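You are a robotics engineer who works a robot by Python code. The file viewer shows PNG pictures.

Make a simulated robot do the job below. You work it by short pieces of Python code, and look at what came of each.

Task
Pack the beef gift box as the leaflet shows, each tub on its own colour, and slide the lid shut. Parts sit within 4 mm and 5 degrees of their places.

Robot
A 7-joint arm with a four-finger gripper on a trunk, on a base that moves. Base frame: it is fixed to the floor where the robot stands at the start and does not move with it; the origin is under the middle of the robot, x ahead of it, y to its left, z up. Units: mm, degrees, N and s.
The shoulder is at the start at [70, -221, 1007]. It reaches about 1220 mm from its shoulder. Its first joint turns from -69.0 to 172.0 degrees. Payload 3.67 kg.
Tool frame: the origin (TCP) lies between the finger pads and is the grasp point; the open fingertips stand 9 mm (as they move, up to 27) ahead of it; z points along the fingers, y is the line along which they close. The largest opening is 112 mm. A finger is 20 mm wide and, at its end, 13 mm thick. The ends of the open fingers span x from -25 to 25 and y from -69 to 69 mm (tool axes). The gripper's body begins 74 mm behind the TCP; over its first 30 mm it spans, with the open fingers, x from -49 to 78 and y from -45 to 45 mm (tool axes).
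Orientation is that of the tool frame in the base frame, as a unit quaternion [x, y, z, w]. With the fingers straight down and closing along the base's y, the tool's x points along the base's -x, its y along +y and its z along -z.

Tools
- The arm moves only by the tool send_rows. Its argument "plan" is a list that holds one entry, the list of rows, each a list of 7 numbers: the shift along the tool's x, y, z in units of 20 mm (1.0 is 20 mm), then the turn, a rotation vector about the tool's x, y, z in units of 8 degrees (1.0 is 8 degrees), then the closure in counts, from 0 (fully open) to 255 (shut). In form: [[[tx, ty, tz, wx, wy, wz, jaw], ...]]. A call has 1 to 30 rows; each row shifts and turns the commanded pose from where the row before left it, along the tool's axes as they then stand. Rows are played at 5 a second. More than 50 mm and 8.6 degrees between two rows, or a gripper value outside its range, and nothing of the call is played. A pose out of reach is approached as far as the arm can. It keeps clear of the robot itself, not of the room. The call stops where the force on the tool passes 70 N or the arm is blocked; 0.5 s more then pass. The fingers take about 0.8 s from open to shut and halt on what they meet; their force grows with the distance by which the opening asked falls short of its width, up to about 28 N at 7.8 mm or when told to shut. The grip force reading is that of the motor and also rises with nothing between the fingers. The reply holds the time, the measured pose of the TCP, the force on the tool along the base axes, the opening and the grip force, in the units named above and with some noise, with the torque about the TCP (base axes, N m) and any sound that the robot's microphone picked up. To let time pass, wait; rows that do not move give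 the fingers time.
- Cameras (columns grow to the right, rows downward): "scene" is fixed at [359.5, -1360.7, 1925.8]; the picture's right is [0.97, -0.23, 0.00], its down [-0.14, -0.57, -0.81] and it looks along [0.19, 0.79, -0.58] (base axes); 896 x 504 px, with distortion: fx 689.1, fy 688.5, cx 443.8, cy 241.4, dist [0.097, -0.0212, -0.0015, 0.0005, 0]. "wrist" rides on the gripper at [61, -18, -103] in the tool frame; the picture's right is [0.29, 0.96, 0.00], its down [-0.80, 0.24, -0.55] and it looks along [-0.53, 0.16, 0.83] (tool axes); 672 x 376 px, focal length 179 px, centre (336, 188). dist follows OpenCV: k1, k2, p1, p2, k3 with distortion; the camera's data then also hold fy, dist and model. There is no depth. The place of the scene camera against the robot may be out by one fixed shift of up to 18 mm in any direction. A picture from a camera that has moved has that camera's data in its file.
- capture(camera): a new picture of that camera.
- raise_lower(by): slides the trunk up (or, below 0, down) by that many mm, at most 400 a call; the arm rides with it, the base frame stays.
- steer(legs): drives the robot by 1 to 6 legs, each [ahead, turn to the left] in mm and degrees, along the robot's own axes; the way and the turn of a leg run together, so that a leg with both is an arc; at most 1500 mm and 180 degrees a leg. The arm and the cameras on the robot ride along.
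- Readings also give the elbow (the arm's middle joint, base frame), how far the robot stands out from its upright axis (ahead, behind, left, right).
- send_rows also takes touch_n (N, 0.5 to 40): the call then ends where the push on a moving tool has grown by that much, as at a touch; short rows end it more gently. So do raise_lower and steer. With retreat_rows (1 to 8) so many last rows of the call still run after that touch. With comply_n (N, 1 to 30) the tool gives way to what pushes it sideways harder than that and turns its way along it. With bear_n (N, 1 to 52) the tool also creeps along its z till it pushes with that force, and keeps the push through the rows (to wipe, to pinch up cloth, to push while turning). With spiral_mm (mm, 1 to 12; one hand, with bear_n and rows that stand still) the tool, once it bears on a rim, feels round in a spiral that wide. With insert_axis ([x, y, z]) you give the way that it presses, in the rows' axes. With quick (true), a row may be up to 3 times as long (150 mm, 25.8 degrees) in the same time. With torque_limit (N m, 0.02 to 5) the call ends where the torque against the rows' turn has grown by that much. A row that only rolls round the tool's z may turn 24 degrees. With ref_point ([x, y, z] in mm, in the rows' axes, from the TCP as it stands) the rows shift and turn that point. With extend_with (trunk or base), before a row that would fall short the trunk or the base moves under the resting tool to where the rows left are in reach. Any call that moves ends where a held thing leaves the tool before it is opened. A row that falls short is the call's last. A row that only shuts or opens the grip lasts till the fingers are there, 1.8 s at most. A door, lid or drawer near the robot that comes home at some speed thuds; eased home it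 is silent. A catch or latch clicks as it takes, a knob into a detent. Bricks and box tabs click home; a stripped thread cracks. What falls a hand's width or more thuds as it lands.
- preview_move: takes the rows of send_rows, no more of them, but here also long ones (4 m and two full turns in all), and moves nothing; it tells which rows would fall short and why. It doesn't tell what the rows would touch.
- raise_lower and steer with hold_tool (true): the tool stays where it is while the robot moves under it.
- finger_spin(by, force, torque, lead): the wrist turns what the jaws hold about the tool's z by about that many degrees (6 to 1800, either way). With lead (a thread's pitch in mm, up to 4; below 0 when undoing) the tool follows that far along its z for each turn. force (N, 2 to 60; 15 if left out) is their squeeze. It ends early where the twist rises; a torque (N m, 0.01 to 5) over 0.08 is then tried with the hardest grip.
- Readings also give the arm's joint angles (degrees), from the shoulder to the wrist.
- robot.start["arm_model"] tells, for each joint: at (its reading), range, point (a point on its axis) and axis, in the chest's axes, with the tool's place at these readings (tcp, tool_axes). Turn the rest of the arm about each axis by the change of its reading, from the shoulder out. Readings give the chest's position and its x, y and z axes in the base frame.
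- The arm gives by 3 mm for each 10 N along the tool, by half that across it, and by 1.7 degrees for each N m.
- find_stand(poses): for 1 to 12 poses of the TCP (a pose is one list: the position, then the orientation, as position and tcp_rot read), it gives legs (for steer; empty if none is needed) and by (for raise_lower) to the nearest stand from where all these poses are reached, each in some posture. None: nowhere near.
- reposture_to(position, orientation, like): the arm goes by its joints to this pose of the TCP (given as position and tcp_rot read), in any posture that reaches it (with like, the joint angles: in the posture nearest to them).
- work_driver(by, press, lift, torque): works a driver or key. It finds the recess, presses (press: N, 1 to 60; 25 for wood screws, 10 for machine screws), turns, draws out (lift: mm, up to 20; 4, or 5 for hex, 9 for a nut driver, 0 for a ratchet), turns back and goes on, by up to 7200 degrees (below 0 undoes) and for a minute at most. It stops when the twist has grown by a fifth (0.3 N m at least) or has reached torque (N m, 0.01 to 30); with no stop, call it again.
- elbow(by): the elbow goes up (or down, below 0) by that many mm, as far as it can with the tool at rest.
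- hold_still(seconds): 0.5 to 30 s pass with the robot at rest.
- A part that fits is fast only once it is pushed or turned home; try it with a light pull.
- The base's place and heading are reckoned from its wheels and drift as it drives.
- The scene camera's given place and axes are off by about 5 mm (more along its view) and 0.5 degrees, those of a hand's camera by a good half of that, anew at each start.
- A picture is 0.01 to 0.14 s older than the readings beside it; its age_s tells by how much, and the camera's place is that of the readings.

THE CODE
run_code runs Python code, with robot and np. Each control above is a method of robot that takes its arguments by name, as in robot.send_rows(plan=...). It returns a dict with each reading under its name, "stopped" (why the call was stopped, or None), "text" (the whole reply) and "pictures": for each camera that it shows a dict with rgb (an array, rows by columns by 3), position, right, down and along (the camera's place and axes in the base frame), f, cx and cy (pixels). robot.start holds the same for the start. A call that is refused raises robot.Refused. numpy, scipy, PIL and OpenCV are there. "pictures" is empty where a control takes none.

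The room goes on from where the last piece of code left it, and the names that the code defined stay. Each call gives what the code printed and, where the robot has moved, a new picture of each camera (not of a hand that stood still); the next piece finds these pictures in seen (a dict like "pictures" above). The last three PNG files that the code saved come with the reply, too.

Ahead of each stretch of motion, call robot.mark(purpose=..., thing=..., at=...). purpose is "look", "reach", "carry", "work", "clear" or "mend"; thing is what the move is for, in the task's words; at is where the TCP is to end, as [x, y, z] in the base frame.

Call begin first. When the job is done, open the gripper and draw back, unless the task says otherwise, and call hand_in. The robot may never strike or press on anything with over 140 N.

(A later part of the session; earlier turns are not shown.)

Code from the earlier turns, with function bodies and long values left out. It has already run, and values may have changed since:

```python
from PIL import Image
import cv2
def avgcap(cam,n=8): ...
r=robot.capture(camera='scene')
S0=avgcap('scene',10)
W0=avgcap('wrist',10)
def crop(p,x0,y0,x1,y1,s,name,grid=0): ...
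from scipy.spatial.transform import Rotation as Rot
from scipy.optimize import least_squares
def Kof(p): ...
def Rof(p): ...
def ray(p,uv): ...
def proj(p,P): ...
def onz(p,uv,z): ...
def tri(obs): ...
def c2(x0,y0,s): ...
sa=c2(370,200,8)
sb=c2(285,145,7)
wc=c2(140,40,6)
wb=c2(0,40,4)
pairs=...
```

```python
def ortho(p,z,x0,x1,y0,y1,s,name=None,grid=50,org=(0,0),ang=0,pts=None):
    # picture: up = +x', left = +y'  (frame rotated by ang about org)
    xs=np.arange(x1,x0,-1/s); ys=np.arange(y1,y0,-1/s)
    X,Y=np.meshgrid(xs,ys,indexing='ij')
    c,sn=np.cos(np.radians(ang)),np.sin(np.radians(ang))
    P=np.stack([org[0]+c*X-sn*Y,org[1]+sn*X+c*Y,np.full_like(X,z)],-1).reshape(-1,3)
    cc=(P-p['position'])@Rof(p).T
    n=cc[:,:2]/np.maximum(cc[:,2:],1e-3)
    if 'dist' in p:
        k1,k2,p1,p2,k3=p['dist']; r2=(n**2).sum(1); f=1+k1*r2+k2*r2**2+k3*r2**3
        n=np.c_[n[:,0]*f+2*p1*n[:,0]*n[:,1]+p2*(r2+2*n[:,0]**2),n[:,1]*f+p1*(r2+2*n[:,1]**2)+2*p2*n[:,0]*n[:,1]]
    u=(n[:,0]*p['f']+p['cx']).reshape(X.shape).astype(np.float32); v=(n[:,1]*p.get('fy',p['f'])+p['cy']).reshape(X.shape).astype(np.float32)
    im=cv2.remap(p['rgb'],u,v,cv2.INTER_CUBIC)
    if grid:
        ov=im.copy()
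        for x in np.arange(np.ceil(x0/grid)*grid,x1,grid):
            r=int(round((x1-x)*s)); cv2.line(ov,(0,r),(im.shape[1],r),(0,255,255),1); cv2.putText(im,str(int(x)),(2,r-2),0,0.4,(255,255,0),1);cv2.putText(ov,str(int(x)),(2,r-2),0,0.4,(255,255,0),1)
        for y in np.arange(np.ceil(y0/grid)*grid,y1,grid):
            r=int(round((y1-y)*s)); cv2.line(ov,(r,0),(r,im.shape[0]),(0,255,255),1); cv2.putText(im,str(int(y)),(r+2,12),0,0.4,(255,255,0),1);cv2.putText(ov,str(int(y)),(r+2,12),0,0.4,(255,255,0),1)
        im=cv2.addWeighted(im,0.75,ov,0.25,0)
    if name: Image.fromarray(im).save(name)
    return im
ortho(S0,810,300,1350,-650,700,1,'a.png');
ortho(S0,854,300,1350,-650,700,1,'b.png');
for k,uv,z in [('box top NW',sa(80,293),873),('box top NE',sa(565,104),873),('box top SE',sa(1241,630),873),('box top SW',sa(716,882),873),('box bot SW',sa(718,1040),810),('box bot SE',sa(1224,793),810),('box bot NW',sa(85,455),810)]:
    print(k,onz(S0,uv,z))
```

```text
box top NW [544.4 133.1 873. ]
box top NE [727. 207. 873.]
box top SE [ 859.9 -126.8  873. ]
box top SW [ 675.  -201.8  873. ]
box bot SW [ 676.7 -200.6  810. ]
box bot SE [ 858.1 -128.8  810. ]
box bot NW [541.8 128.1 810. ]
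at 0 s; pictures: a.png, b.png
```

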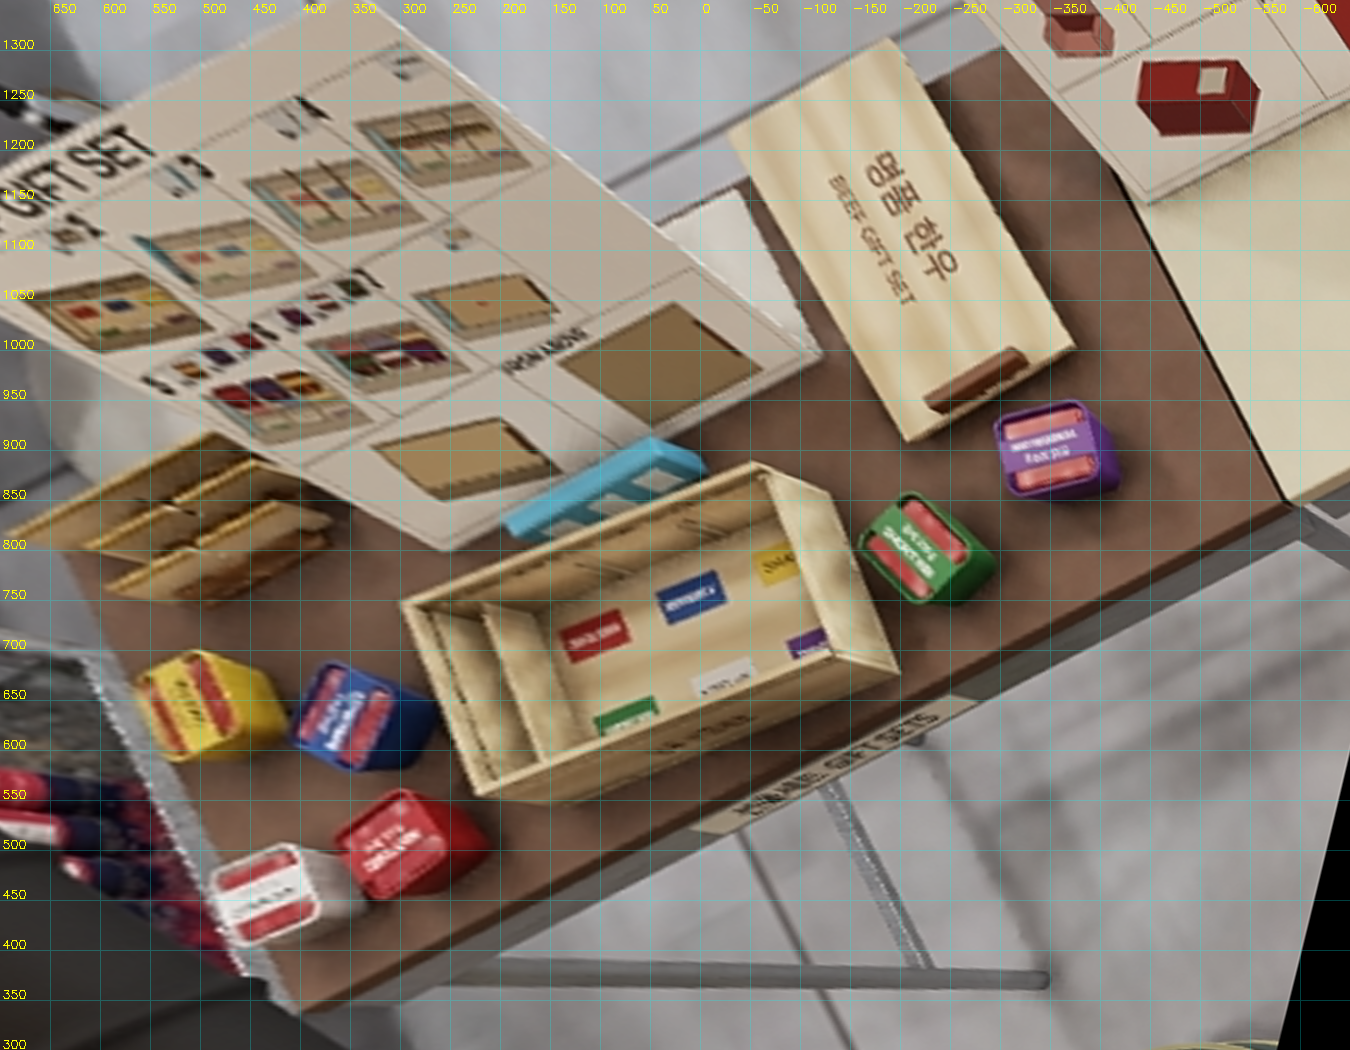

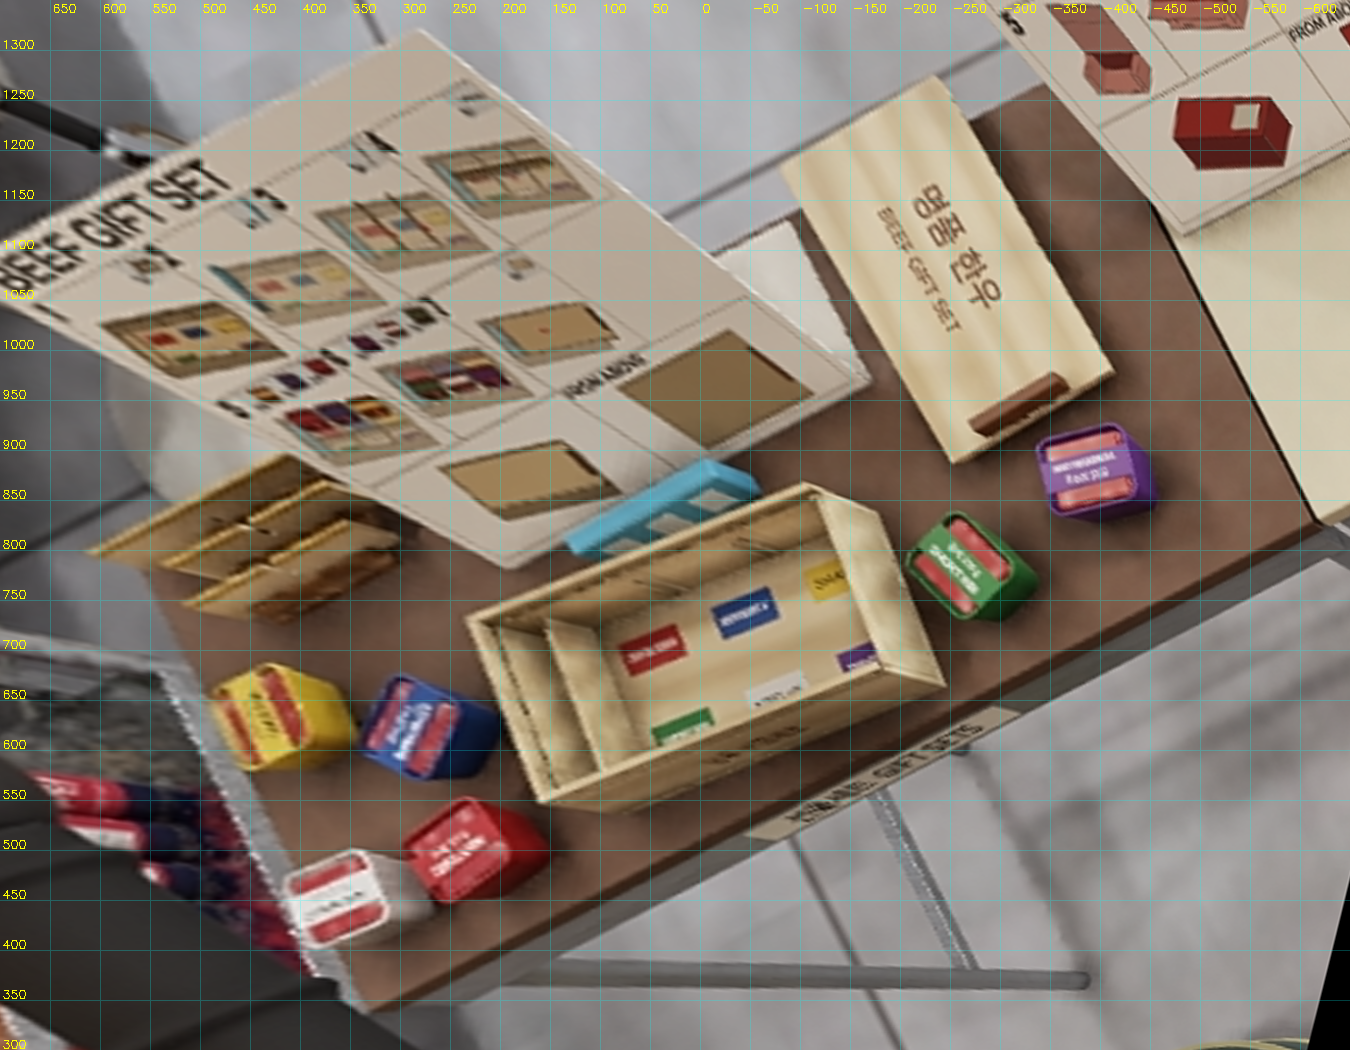

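```python
from scipy.spatial.transform import Slerp
R0=Rot.from_quat([0,1,0,0])
def Rz(psi): return Rot.from_euler('z',psi,degrees=True)*R0
def yawof(R):
    y=R.as_matrix()[:,1]; return np.degrees(np.arctan2(y[1],y[0]))-90
def U(a): return np.array([np.cos(np.radians(a)),np.sin(np.radians(a)),0.])
ST={'p':np.array(robot.start['position'],float),'R':Rot.from_quat(robot.start['tcp_rot']),'jaw':0.}
def path_poses(wps,vmax=42.,wmax=8.0,blend=40.,acc=14.,p0=None,R_=None,j0=None,minrows=2):
    # wps: list of (pos, Rot or yaw or None, jaw or None); corners are rounded, speed eased in and out
    P=[np.array(ST['p'] if p0 is None else p0,float)];Rs=[ST['R'] if R_ is None else R_];J=[ST['jaw'] if j0 is None else j0]
    for w in wps:
        P.append(np.array(w[0],float)); r=w[1] if len(w)>1 else None
        Rs.append(Rs[-1] if r is None else (r if isinstance(r,Rot) else Rz(r)))
        J.append(J[-1] if len(w)<3 or w[2] is None else w[2])
    rv=[np.zeros(3)]
    for a,b in zip(Rs[:-1],Rs[1:]): rv.append(rv[-1]+np.degrees((b*a.inv()).as_rotvec()))
    Q=np.c_[np.array(P),np.array(rv),np.array(J)]
    def dist(a,b): return max(np.linalg.norm(a[:3]-b[:3]),np.linalg.norm(a[3:6]-b[3:6])*vmax/wmax,1e-6)
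    pts=[Q[0]]
    for i in range(1,len(Q)-1):
        la,lb=dist(Q[i-1],Q[i]),dist(Q[i],Q[i+1])
        b=blend[i-1] if hasattr(blend,'__len__') else blend
        a=Q[i]+(Q[i-1]-Q[i])*min(b/la,.5); c=Q[i]+(Q[i+1]-Q[i])*min(b/lb,.5)
        for t in np.linspace(0,1,21): pts.append((1-t)**2*a+2*t*(1-t)*Q[i]+t*t*c)
    pts.append(Q[-1]); pts=np.array(pts)
    s=np.r_[0,np.cumsum([dist(a,b) for a,b in zip(pts[:-1],pts[1:])])]
    n=minrows
    while True:
        v=np.minimum(vmax,np.minimum(acc*(np.arange(n)+.7),acc*.8*(np.arange(n)[::-1]+.6)))
        if v.sum()>=s[-1]: break
        n+=1
    ss=np.cumsum(v)/v.sum()*s[-1]
    q=np.array([np.interp(ss,s,pts[:,k]) for k in range(7)]).T
    out=[(x[:3],Rot.from_rotvec(np.radians(x[3:6]))*Rs[0],x[6]) for x in q]
    out[-1]=(P[-1],Rs[-1],J[-1])
    return out
def to_rows(poses,p0=None,R_=None):
    p=ST['p'] if p0 is None else p0; R=ST['R'] if R_ is None else R_; rows=[]
    for q,Rq,j in poses:
        t=R.inv().apply(q-p)/20; w=np.degrees((R.inv()*Rq).as_rotvec())/8
        rows.append([float(x) for x in (*t,*w,np.clip(j,0,255))]); p,R=q,Rq
    return rows
LOG=[]
def show(r):
    R=Rot.from_quat(r['tcp_rot']); z=R.as_matrix()[:,2]
    print('t',r['time_s'],'pos',r['position'],'yaw %.1f'%yawof(R),'z-axis',np.round(np.degrees(z[:2]),1),'F',r['force'],'T',r['wrist_torque'],'w',r['width'],'ff',r['finger_force'],'stop',r['stopped'],'\n  J',r['joint angles'],'elbow',r['elbow'],'cmd-meas',np.round(ST['p']-r['position'],1))
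    ex=[l for l in r['text'].split('\n') if not any(l.startswith(k) for k in('time_s','position','tcp_rot','force:','wrist_torque','width','finger_force','joint angles','elbow','trunk','robot x','stands','chest'))]
    if ex: print('  ',' | '.join(ex))
def send(poses,**kw):
    global last
    for i in range(0,len(poses),30):
        ch=poses[i:i+30]
        r=robot.send_rows(plan=[to_rows(ch)],**kw); last=r; LOG.append(r)
        if r['stopped']:
            ST['p']=np.array(r['position'],float); ST['R']=Rot.from_quat(r['tcp_rot']); ST['jaw']=ch[-1][2]; break
        ST['p'],ST['R'],ST['jaw']=ch[-1]
    show(r); return r
def go(wps,kw={},**k): return send(path_poses(wps,**k),**kw)
def prev(wps,**k):
    P=[(np.array(w[0],float),w[1] if isinstance(w[1],Rot) else Rz(w[1]),0) for w in wps]
    r=robot.preview_move(plan=[to_rows(P)]); print(r['text'])
for i in range(3):
    r=robot.capture(camera='wrist'); print(r.keys(), r['pictures']['wrist']['position'].tolist(), r['pictures']['wrist']['along'].tolist())
prev([((600,290,1050),-30),((835,60,960),-64),((835,60,870),-64),((835,60,960),-64),((645,140,960),22),((780,430,950),-64),((780,430,865),-64),((800,430,950),-64),((790,-250,900),-55),((950,-320,900),-60),((898,-494,900),22)])
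for k,uv,z in [('ice a',sa(1200,430),851),('ice b',sa(1165,462),851),('ice c',sa(850,228),851),('ice d',sa(813,262),851),('ice bot',sa(1163,551),810),('ice bot2',sa(1208,525),810),('leaf',sa(724,158),810)]:
    print(k,onz(S0,uv,z))
```

```text
dict_keys(['stopped', 'text', 'taken', 'pictures']) [350.7, 465.3, 1213.3] [0.5298, 0.1584, -0.8332]
dict_keys(['stopped', 'text', 'taken', 'pictures']) [350.7, 465.3, 1213.3] [0.5298, 0.1584, -0.8332]
dict_keys(['stopped', 'text', 'taken', 'pictures']) [350.7, 465.3, 1213.3] [0.5298, 0.1584, -0.8332]
would fall short: row 6, 8, 11 (row 6: joint 2 at its end (1 is at the shoulder); short by 5.0 mm and 1.0 degrees; another posture of the arm reaches the last pose; with extend_with the robot looks for a place from which the rows are in reach)
ice a [891.6   1.5 851. ]
ice b [875.  -12.5 851. ]
ice c [812.1 140.8 851. ]
ice d [794.3 124.  851. ]
ice bot [878.5  -7.4 810. ]
ice bot2 [897.4   2.5 810. ]
leaf [797.  252.2 810. ]
at 0 s; pictures: scene, wrist
```

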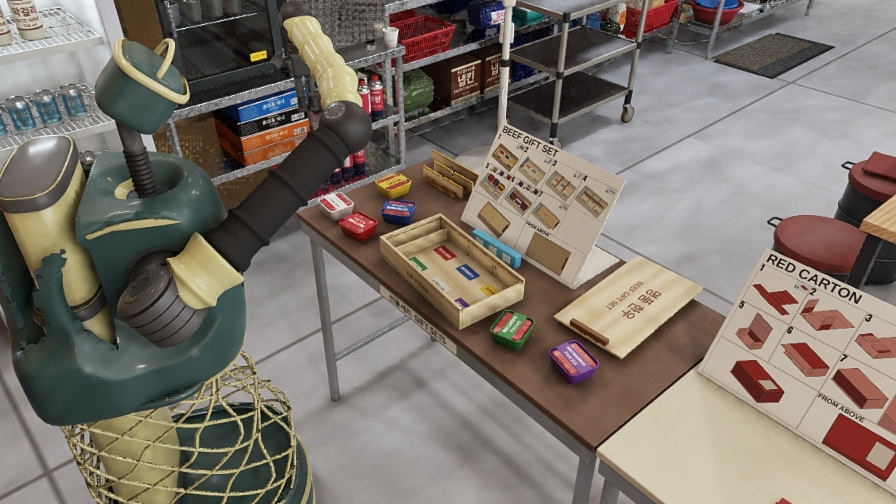

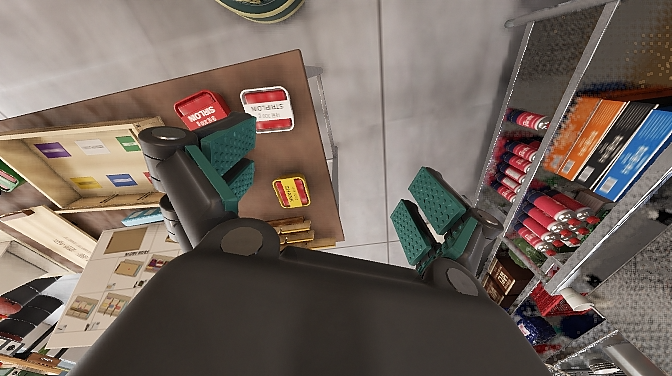

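```python
def P7(p,psi): return [float(x) for x in (*p,*Rz(psi).as_quat())]
key=[((835,60,870),-64),((645,140,900),22),((780,430,865),-64),((830,450,960),-64),((449,360,860),-70),((628,432,860),20),((790,-250,870),-120),((880,-390,870),100),((950,-320,880),-60),((898,-494,900),22),((760,-150,900),22),((800,-80,870),-68)]
try:
    r=robot.find_stand(poses=[P7(*k) for k in key]); print(r['text'])
except Exception as e: print(e)
AM=robot.start['arm_model']
def fk(q):
    T=np.eye(4); pts=[]
    for i in range(7):
        a=np.array(AM['axis'][i]);p=np.array(AM['point'][i]); pts.append(T[:3,:3]@p+T[:3,3])
        M=np.eye(4);M[:3,:3]=Rot.from_rotvec(a/np.linalg.norm(a)*np.radians(q[i]-AM['at'][i])).as_matrix();M[:3,3]=p-M[:3,:3]@p
        T=T@M
    return T[:3,:3]@np.array(AM['tcp'])+T[:3,3],Rot.from_matrix(T[:3,:3]@np.array(AM['tool_axes']).T),pts
lo=np.array(AM['range'])[:,0];hi=np.array(AM['range'])[:,1]
def ik(p,R,q0,base=(0,0,0),cz=1007):
    B=Rot.from_euler('z',base[2],degrees=True)
    pc=B.inv().apply(np.array(p,float)-[base[0],base[1],cz]); Rc=B.inv()*R
    def f(q):
        a,b,_=fk(q); return np.r_[a-pc,np.degrees((b*Rc.inv()).as_rotvec())*5,(q-q0)*0.01]
    s=least_squares(f,np.clip(q0,lo+.1,hi-.1),bounds=(lo,hi)); return s.x,np.abs(s.fun[:6]).max()
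for base in [(0,0,0),(0,0,22),(50,20,24)]:
    print(base); q=np.array(AM['at'])
    for p,psi in key:
        q,e=ik(p,Rz(psi),q,base); print(p,psi,q,'%.1f'%e,fk(q)[2][3])
```

```text
legs: [[0.0, 45.0], [212.1, 0.0], [0.0, -45.0]]
by: 0.0
(0, 0, 0)
(835, 60, 870) -64 [100.6  17.3  83.3  78.8 100.7  88.6 -55.2] 0.0 [ 569.2 -341.3   89.7]
(645, 140, 900) 22 [ 100.5   16.6   90.8  101.7  100.7   91.7 -116.7] 0.0 [ 569.9 -335.1   93.8]
(780, 430, 865) -64 [ 96.4 -23.   90.   40.3  95.7  92.6 -52.6] 1.6 [531.3  15.2  51.8]
(830, 450, 960) -64 [103.  -23.   90.   35.4 100.8  91.4 -57. ] 28.3 [522.2  15.2 105. ]
(449, 360, 860) -70 [104.4  -8.9  87.5 100.2 103.3  82.9  -2.1] 0.0 [ 562.3 -105.1  125.2]
(628, 432, 860) 20 [  98.8  -15.9   88.6   69.7   99.3   89.3 -114.5] 0.0 [554.2 -43.7  74.3]
(790, -250, 870) -120 [105.2  47.2  78.1  95.7 100.1  88.3 -12.7] 0.0 [ 438.3 -578.6   92.3]
(880, -390, 870) 100 [108.1  46.7  69.7  76.3 103.6  86.3 107. ] 0.0 [ 436.6 -576.3  106.8]
(950, -320, 880) -60 [ 96.5  12.5  16.8   2.  164.  105.2 172. ] 281.0 [ 580.5 -324.1   22.7]
(898, -494, 900) 22 [ 98.2  18.3  13.5   2.  164.  107.4 140.1] 74.1 [ 566.3 -376.7   35.6]
(760, -150, 900) 22 [145.1   6.4  13.   99.1 164.   48.7 172. ] 19.5 [ 395.  -271.4  404.5]
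(800, -80, 870) -68 [ 79.1  55.2  73.9 124.3 164.  -48.6 172. ] 372.2 [ 387.4 -628.8  -71.2]
(0, 0, 22)
(835, 60, 870) -64 [101.6  47.6  83.   94.6  97.9  91.  -47.4] 0.0 [ 440.7 -581.    71.5]
(645, 140, 900) 22 [ 101.4   43.6   89.7  114.7  100.7   93.4 -108.6] 0.0 [ 463.5 -554.    79.5]
(780, 430, 865) -64 [ 98.8   9.2  84.3  65.3  99.7  89.7 -38.4] 0.0 [ 583.4 -269.3   75.6]
(830, 450, 960) -64 [102.9   2.5  86.2  47.7 101.7  96.3 -48.6] 0.0 [ 578.3 -207.7  114.3]
(449, 360, 860) -70 [103.2  14.2  85.7 111.8 101.5  84.4   8.5] 0.0 [ 570.  -313.8  114.3]
(628, 432, 860) 20 [  98.1   11.3   87.5   86.1   98.    89.7 -103.4] 0.0 [ 581.9 -287.9   71.9]
(790, -250, 870) -120 [101.4  78.9  86.7 107.4  94.5  96.8  -9.3] 0.0 [ 203.7 -724.8   24.8]
(880, -390, 870) 100 [101.6  80.   85.8  88.7  91.9  97.3 110.7] 0.0 [ 193.7 -727.5   22.8]
(950, -320, 880) -60 [ 98.1  37.1   8.9   2.  164.  113.2 172. ] 260.5 [ 489.1 -530.5   23.6]
(898, -494, 900) 22 [100.9  44.5   8.5   2.  164.  112.5 135.6] 83.0 [ 444.6 -582.2   35.5]
(760, -150, 900) 22 [157.   17.6 -11.5 111.5 164.   43.1 172. ] 10.5 [ 295.6 -385.5  440.5]
(800, -80, 870) -68 [125.8  85.5  22.7 135.8 164.  -47.2 172. ] 347.6 [ 134.2 -738.9    4.8]
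(50, 20, 24)
(835, 60, 870) -64 [102.1  54.5  83.7 104.4  97.6  91.7 -42.5] 0.0 [ 394.5 -624.2   65.5]
(645, 140, 900) 22 [ 101.7   48.3   90.7  123.   101.7   93.7 -102.9] 0.0 [ 435.  -585.7   76.3]
(780, 430, 865) -64 [ 99.5  15.7  84.5  77.9  99.6  89.1 -30.4] 0.0 [ 573.8 -327.6   81. ]
(830, 450, 960) -64 [103.7  11.   86.8  64.  102.4  95.4 -38.8] 0.0 [ 572.9 -284.9  121.2]
(449, 360, 860) -70 [103.7  15.7  86.3 118.6 101.7  83.8  15.9] 0.0 [ 566.4 -326.8  118.9]
(628, 432, 860) 20 [ 98.4  15.4  88.   95.5  98.1  89.5 -96.1] 0.0 [ 575.5 -324.9   73.5]
(790, -250, 870) -120 [100.5  87.2  89.1 115.   94.6  98.5  -7.9] 0.0 [ 130.8 -739.2   10.8]
(880, -390, 870) 100 [100.3  88.8  88.8  96.5  91.3  99.1 111.9] 0.0 [ 117.  -740.7    7.9]
(950, -320, 880) -60 [ 98.3  41.6   7.5   2.  164.  115.  172. ] 246.3 [ 463.3 -563.    21.1]
(898, -494, 900) 22 [101.9  49.8   7.    2.  164.  115.  132.2] 113.8 [ 409.5 -615.6   34.5]
(760, -150, 900) 22 [162.6  17.  -17.1 119.5 164.   39.7 172. ] 3.7 [ 250.8 -383.6  461.4]
(800, -80, 870) -68 [170.   87.4 -26.1 144.  164.  -58.8 172. ] 330.5 [ 103.5 -741.8    1.5]
at 0 s; pictures: scene, wrist
```

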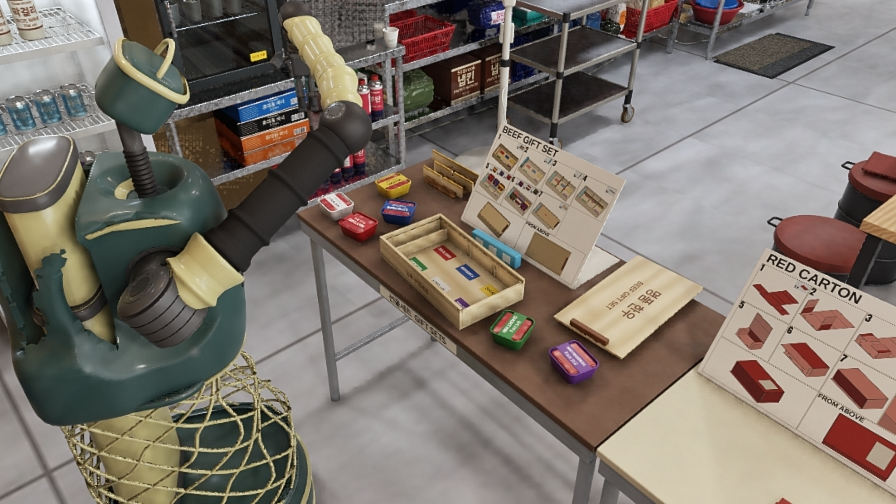

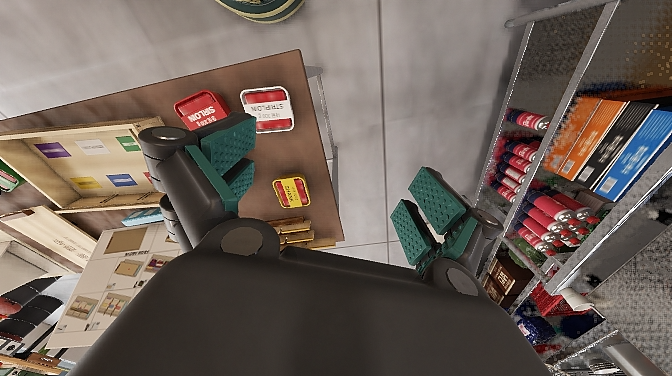

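```python
PICS={}
def snap(name,n=6):
    p=avgcap('wrist',n); p['tcp']=np.array(last['position'],float); p['quat']=last['tcp_rot']; p['cmd']=ST['p'].copy(); p['cmdR']=ST['R']; p['width']=last['width']; PICS[name]=p; return p
def big(p,name='w.png',s=2): Image.fromarray(cv2.resize(p['rgb'],None,fx=s,fy=s,interpolation=cv2.INTER_CUBIC)).save(name)
robot.mark(purpose='reach',thing='ice pack',at=[843,62,868])
r=robot.steer(legs=[[0,22]],hold_tool=True); last=r; print(r['text'])
ST['p']=np.array(r['position'],float); ST['R']=Rot.from_quat(r['tcp_rot'])
W1=snap('w1'); big(W1)
```

```text
time_s: 4.1
position: [414.5, 482.5, 1109.0]
tcp_rot: [0.0, 1.0, 0.002, 0.0]
force: [-0.2, 0.1, 0.7]
wrist_torque: [0.01, -0.02, -0.03]
width: 111.8
finger_force: 0.0
joint angles: [115.1, -1.1, 99.5, 85.6, 114.6, 99.8, -67.3]
elbow: [562.5, 35.2, 1234.4]
trunk travel left (down, up): [-455.0, 385.0]
robot x, y, heading: [1.6, 1.5, 21.4]
stands out: [642.0, 280.0, 376.0, 300.0]
chest position: [0.1, 0.4, 1006.9]
chest axes: [[0.9292, 0.3696, -0.0002], [-0.3696, 0.9292, 0.0001], [0.0002, 0.0, 1.0]]
at 4 s; pictures: scene, wrist, w.png
```

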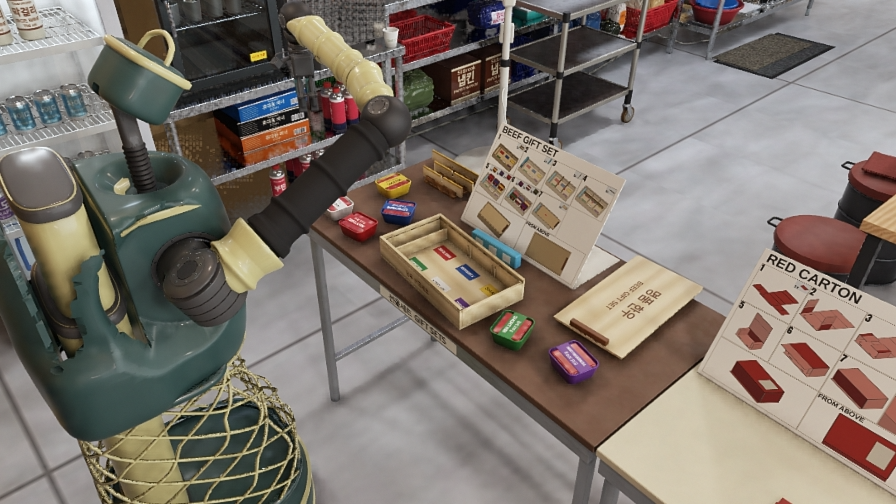

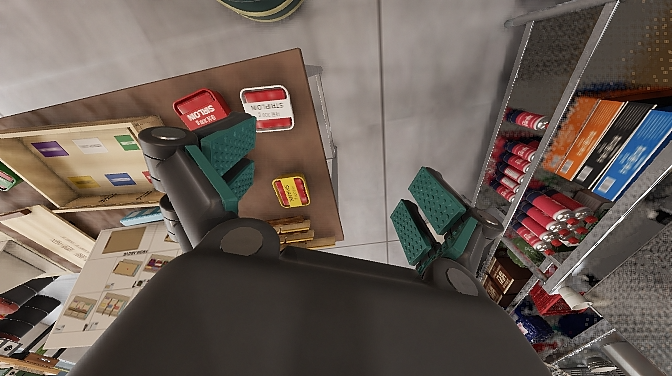

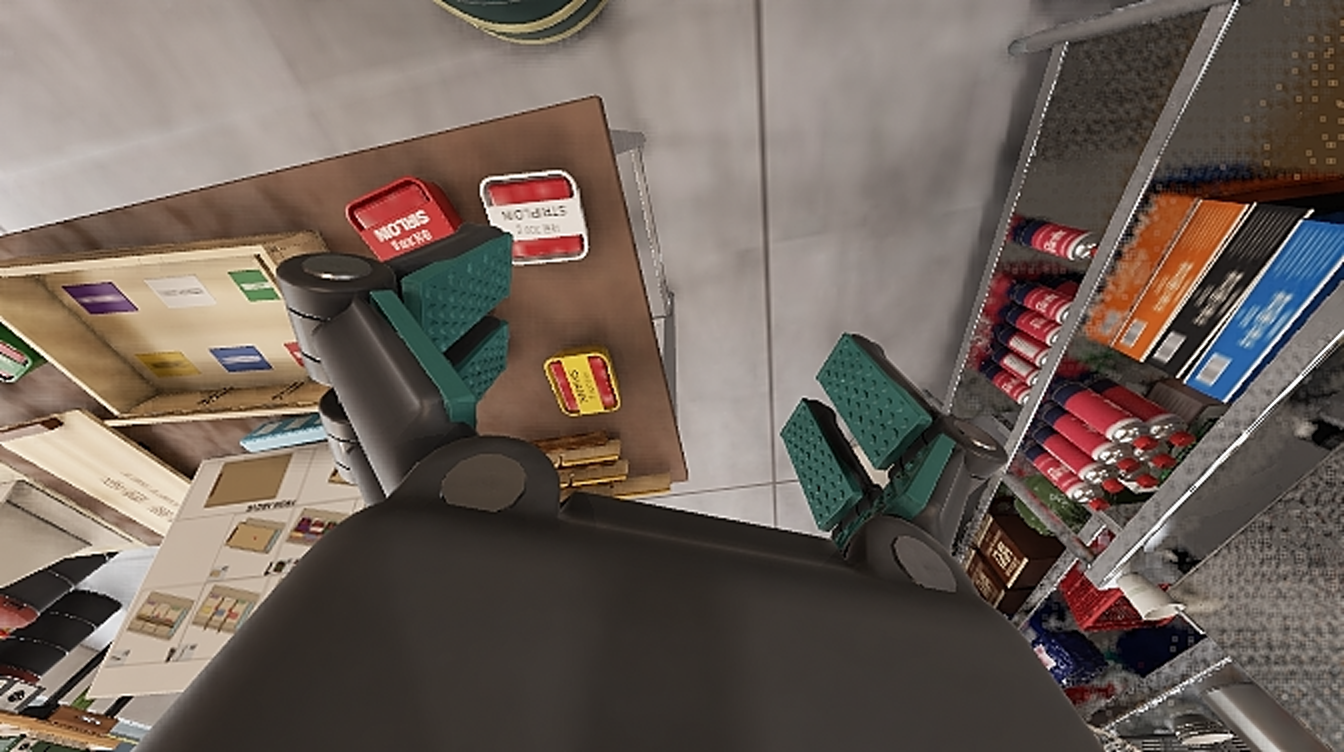

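```python
r=go([((700,165,965),-48,140)])
W2=snap('w2'); big(W2)
```

```text
t 7.4 pos [698.6, 165.2, 964.9] yaw -48.1 z-axis [0. 0.] F [-0.7, -0.1, -0.8] T [0.01, 0.02, 0.03] w 50.5 ff 0.1 stop None 
  J [108.4, 39.2, 86.5, 103.8, 105.7, 94.5, -45.4] elbow [633.6, -310.4, 1141.9] cmd-meas [ 1.4 -0.2  0.1]
   joints allow a turn about the tool's z of: [250.0, -130.0]
at 7 s; pictures: scene, wrist, w.png
```

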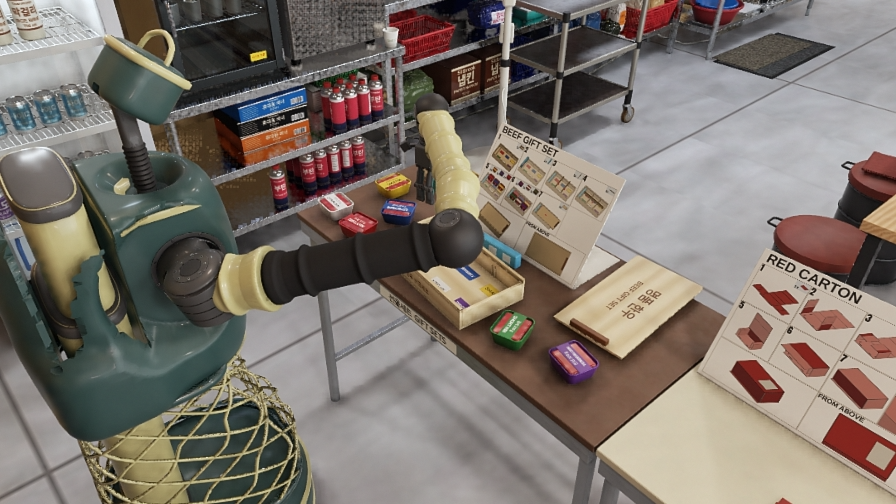

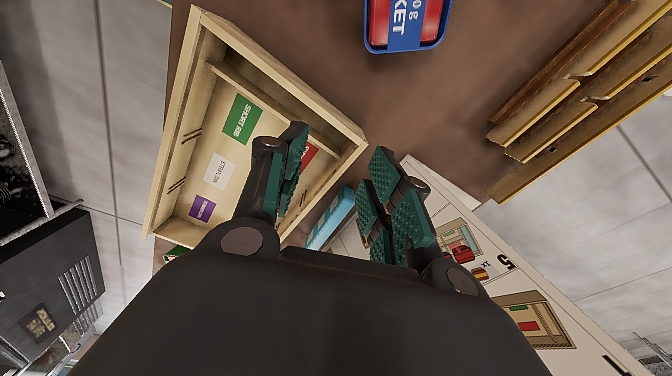

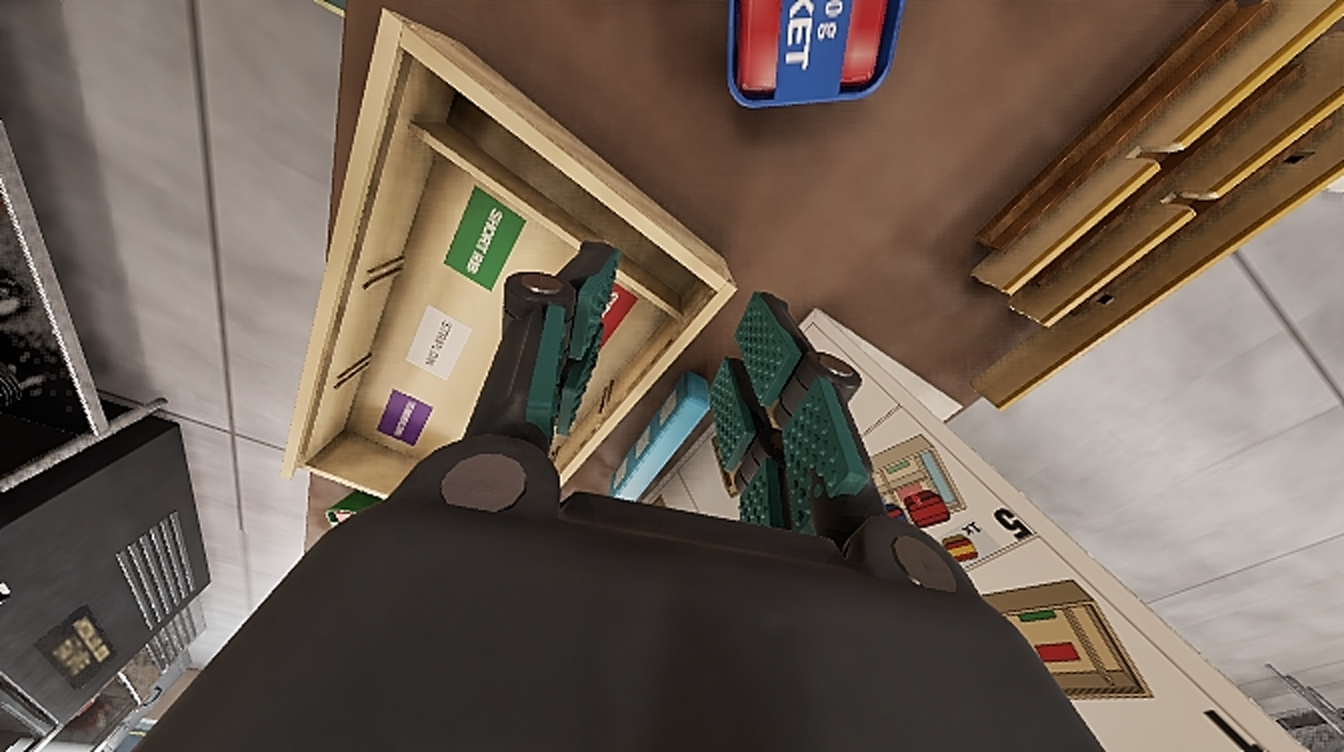

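```python
crop(W2,170,0,380,180,7,'a.png',10)
crop(W2,130,110,370,260,6,'b.png',10)
crop(W2,475,0,672,215,6,'c.png',10)
print(W2['position'],W2['tcp'])
Rt=Rot.from_quat(W2['quat']); print(Rt.inv().apply(W2['position']-W2['tcp']))
```

```text
[ 644.4  196.8 1069.3] [698.6 165.2 964.9]
[  59.7  -19.2 -104.4]
at 7 s; pictures: a.png, b.png, c.png
```

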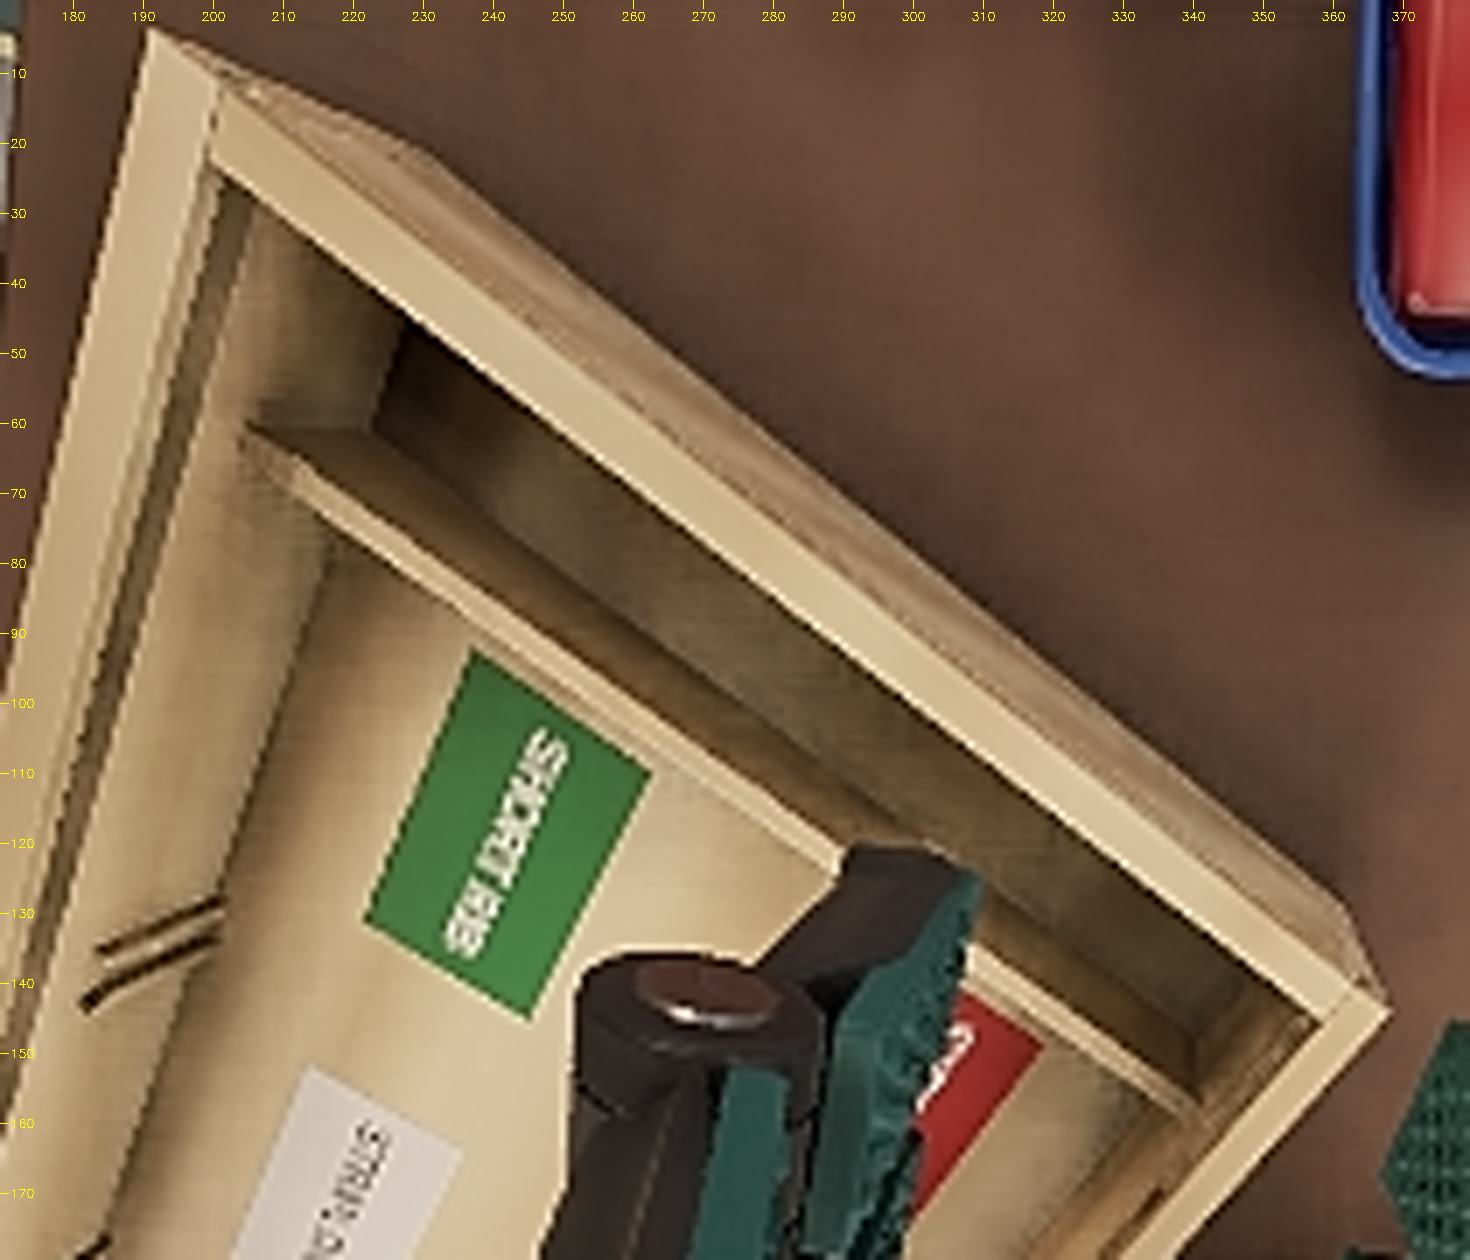

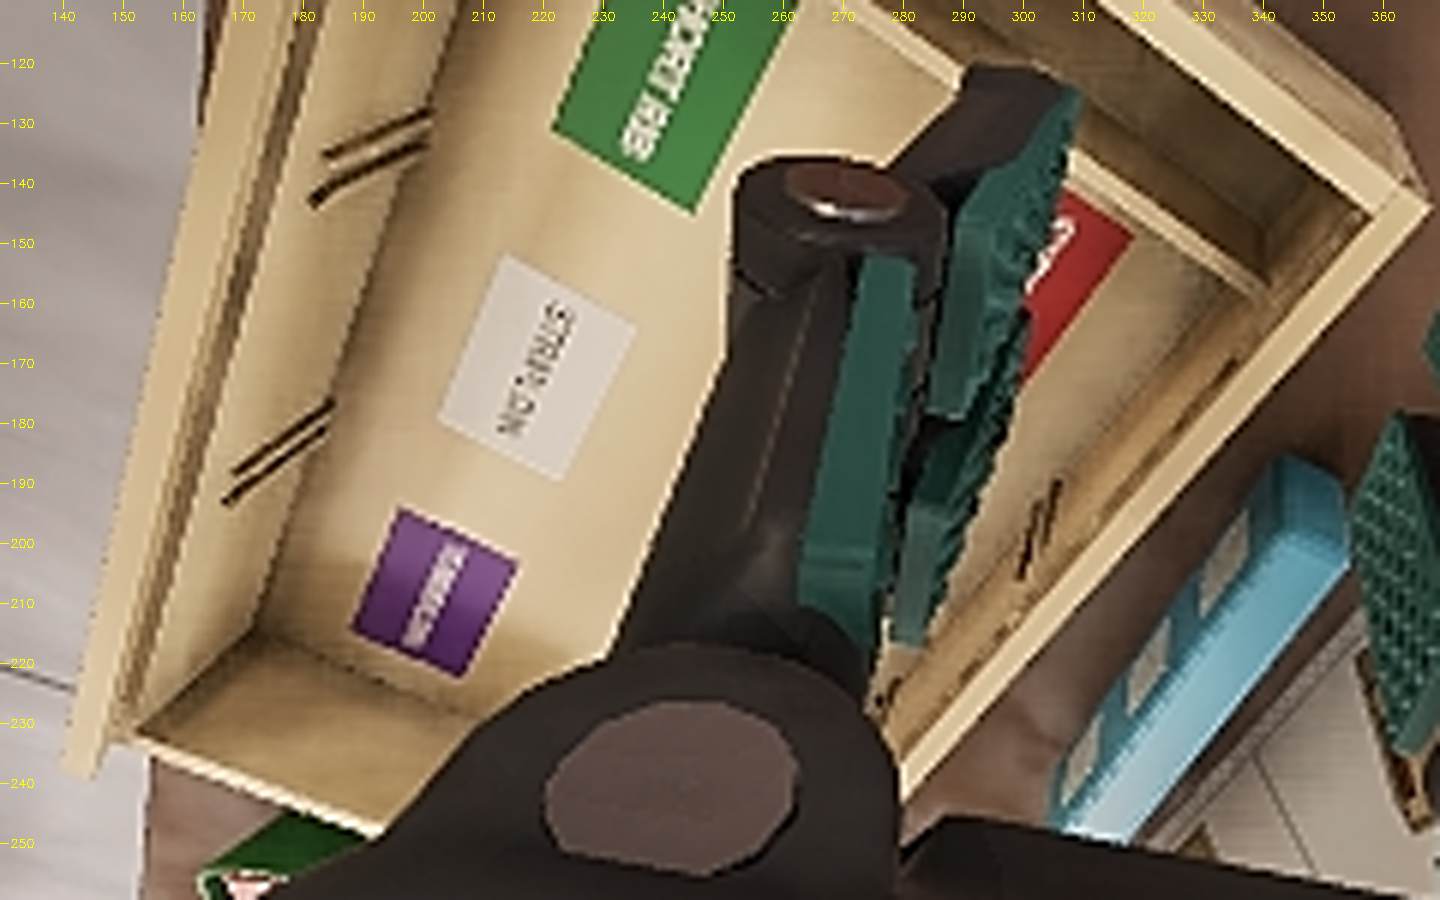

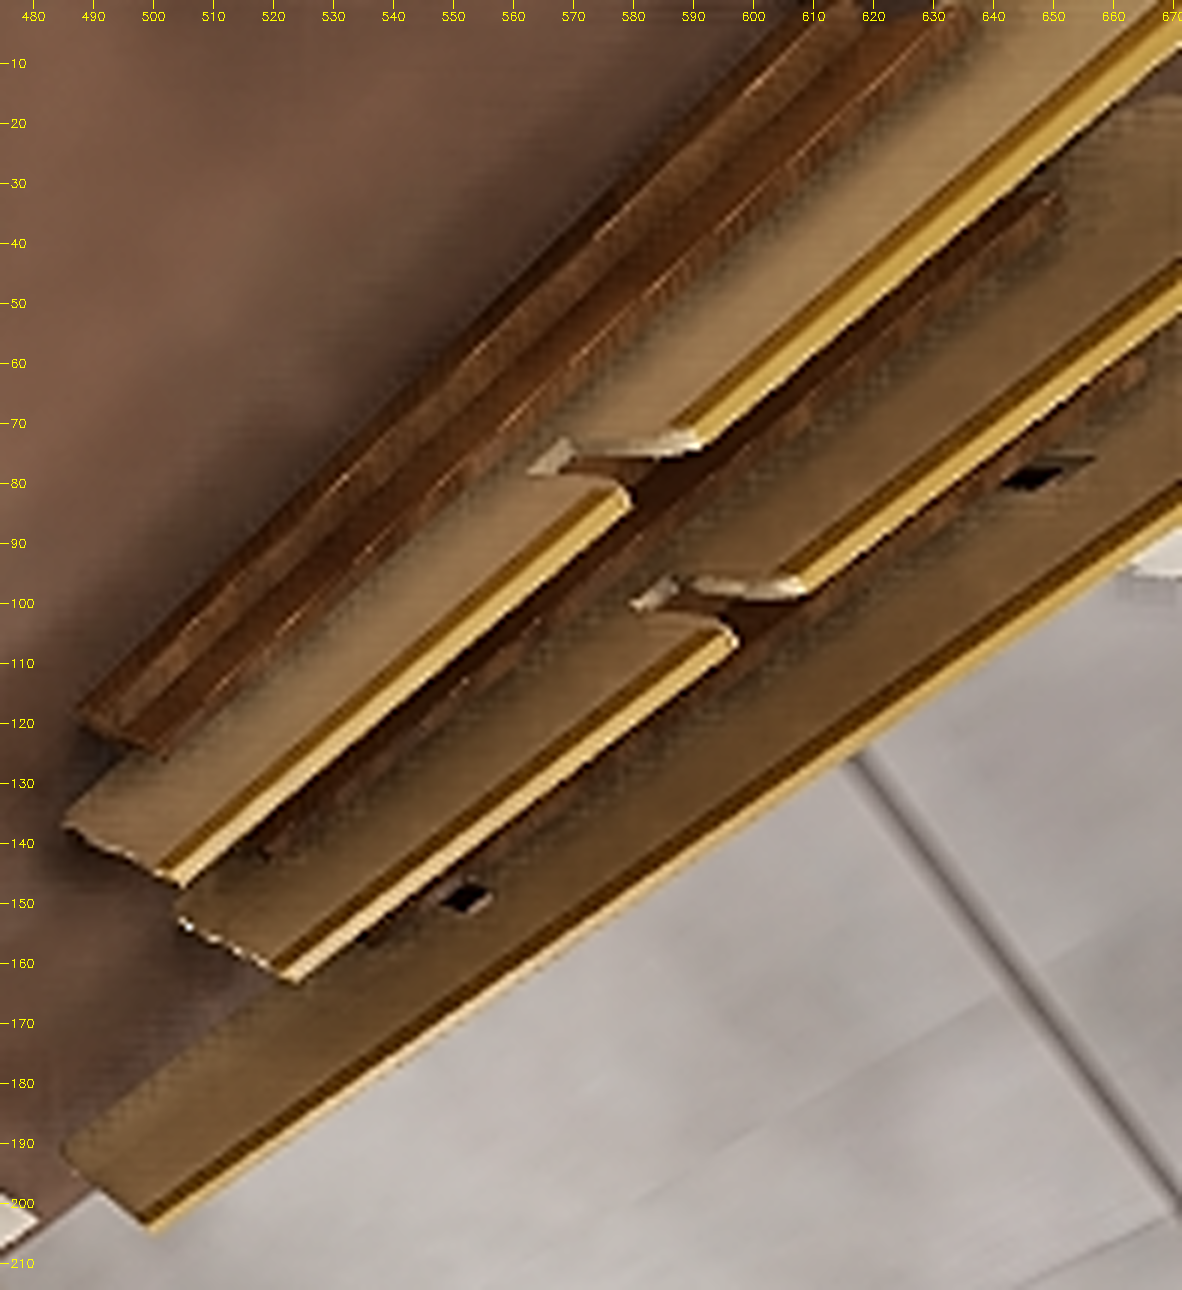

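```python
r=go([((825,72,950),-58,140),((842,63,915),-59.5,140)],blend=25)
W3=snap('w3'); big(W3)
```

```text
t 10.0 pos [842.6, 63.8, 915.7] yaw -59.5 z-axis [-0.1  0.2] F [-0.3, -0.5, -0.2] T [0.01, 0.0, 0.03] w 50.5 ff 0.1 stop None 
  J [104.7, 46.0, 83.4, 92.0, 100.4, 93.5, -53.0] elbow [626.1, -366.7, 1101.5] cmd-meas [-0.6 -0.8 -0.7]
   joints allow a turn about the tool's z of: [230.0, -120.0]
at 10 s; pictures: scene, wrist, w.png
```

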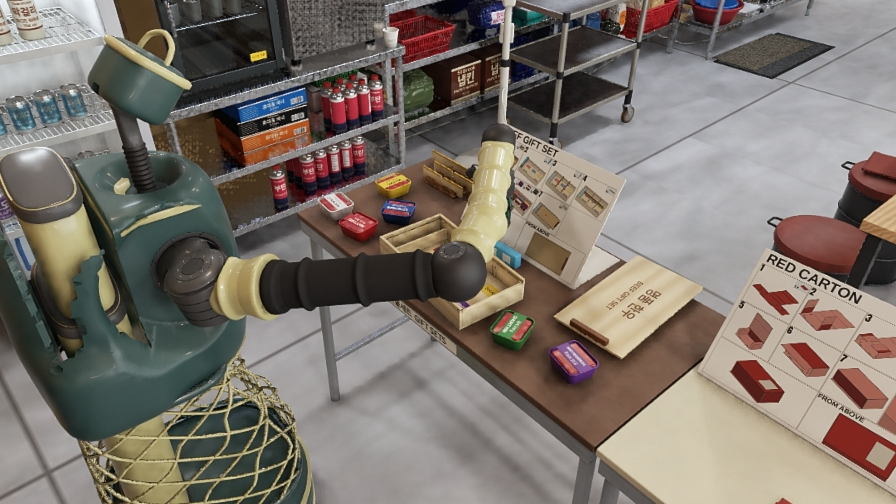

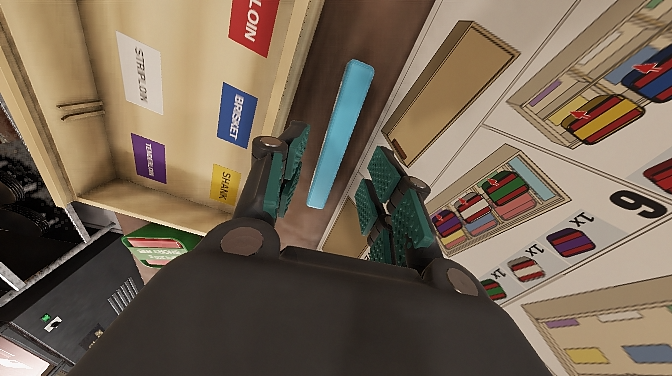

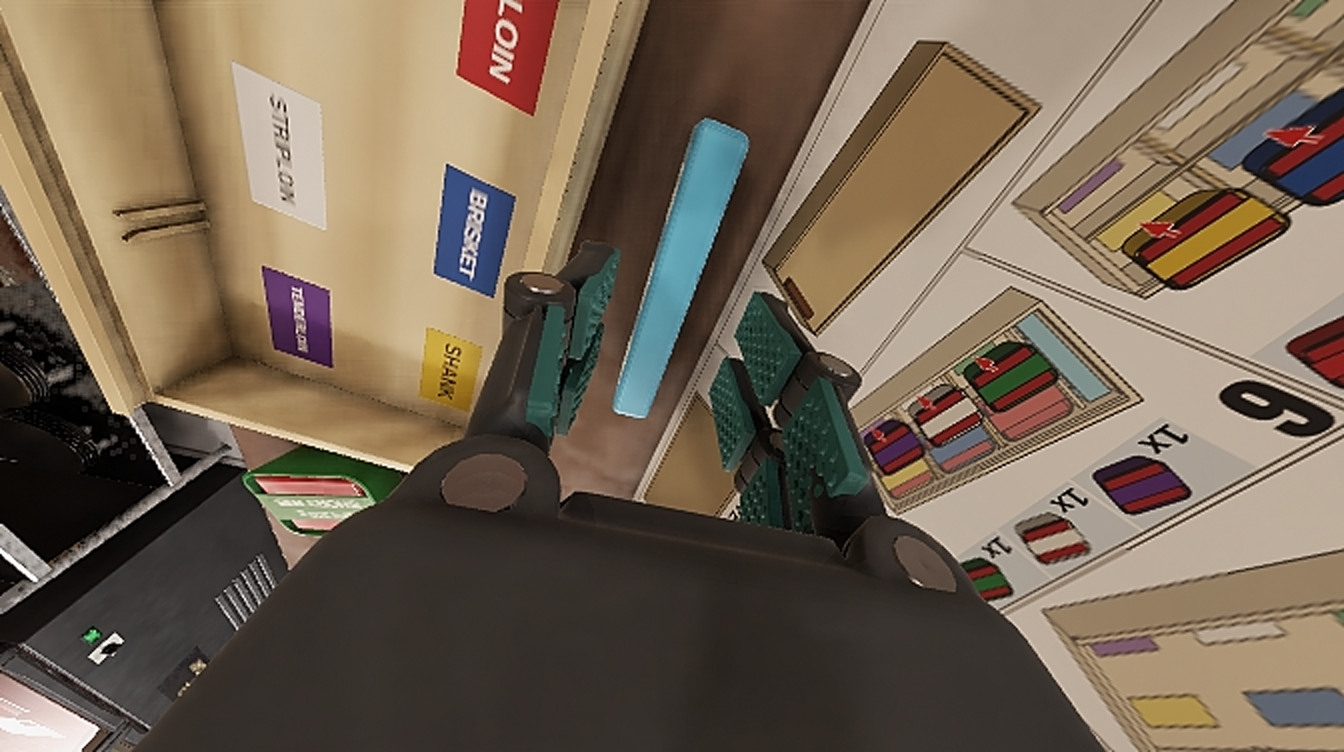

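```python
crop(W3,40,0,290,240,5,'a.png',10)
crop(W3,270,40,420,240,6,'b.png',10)
crop(W1,0,100,200,240,7,'c.png',10)
```

```text
at 10 s; pictures: a.png, b.png, c.png
```

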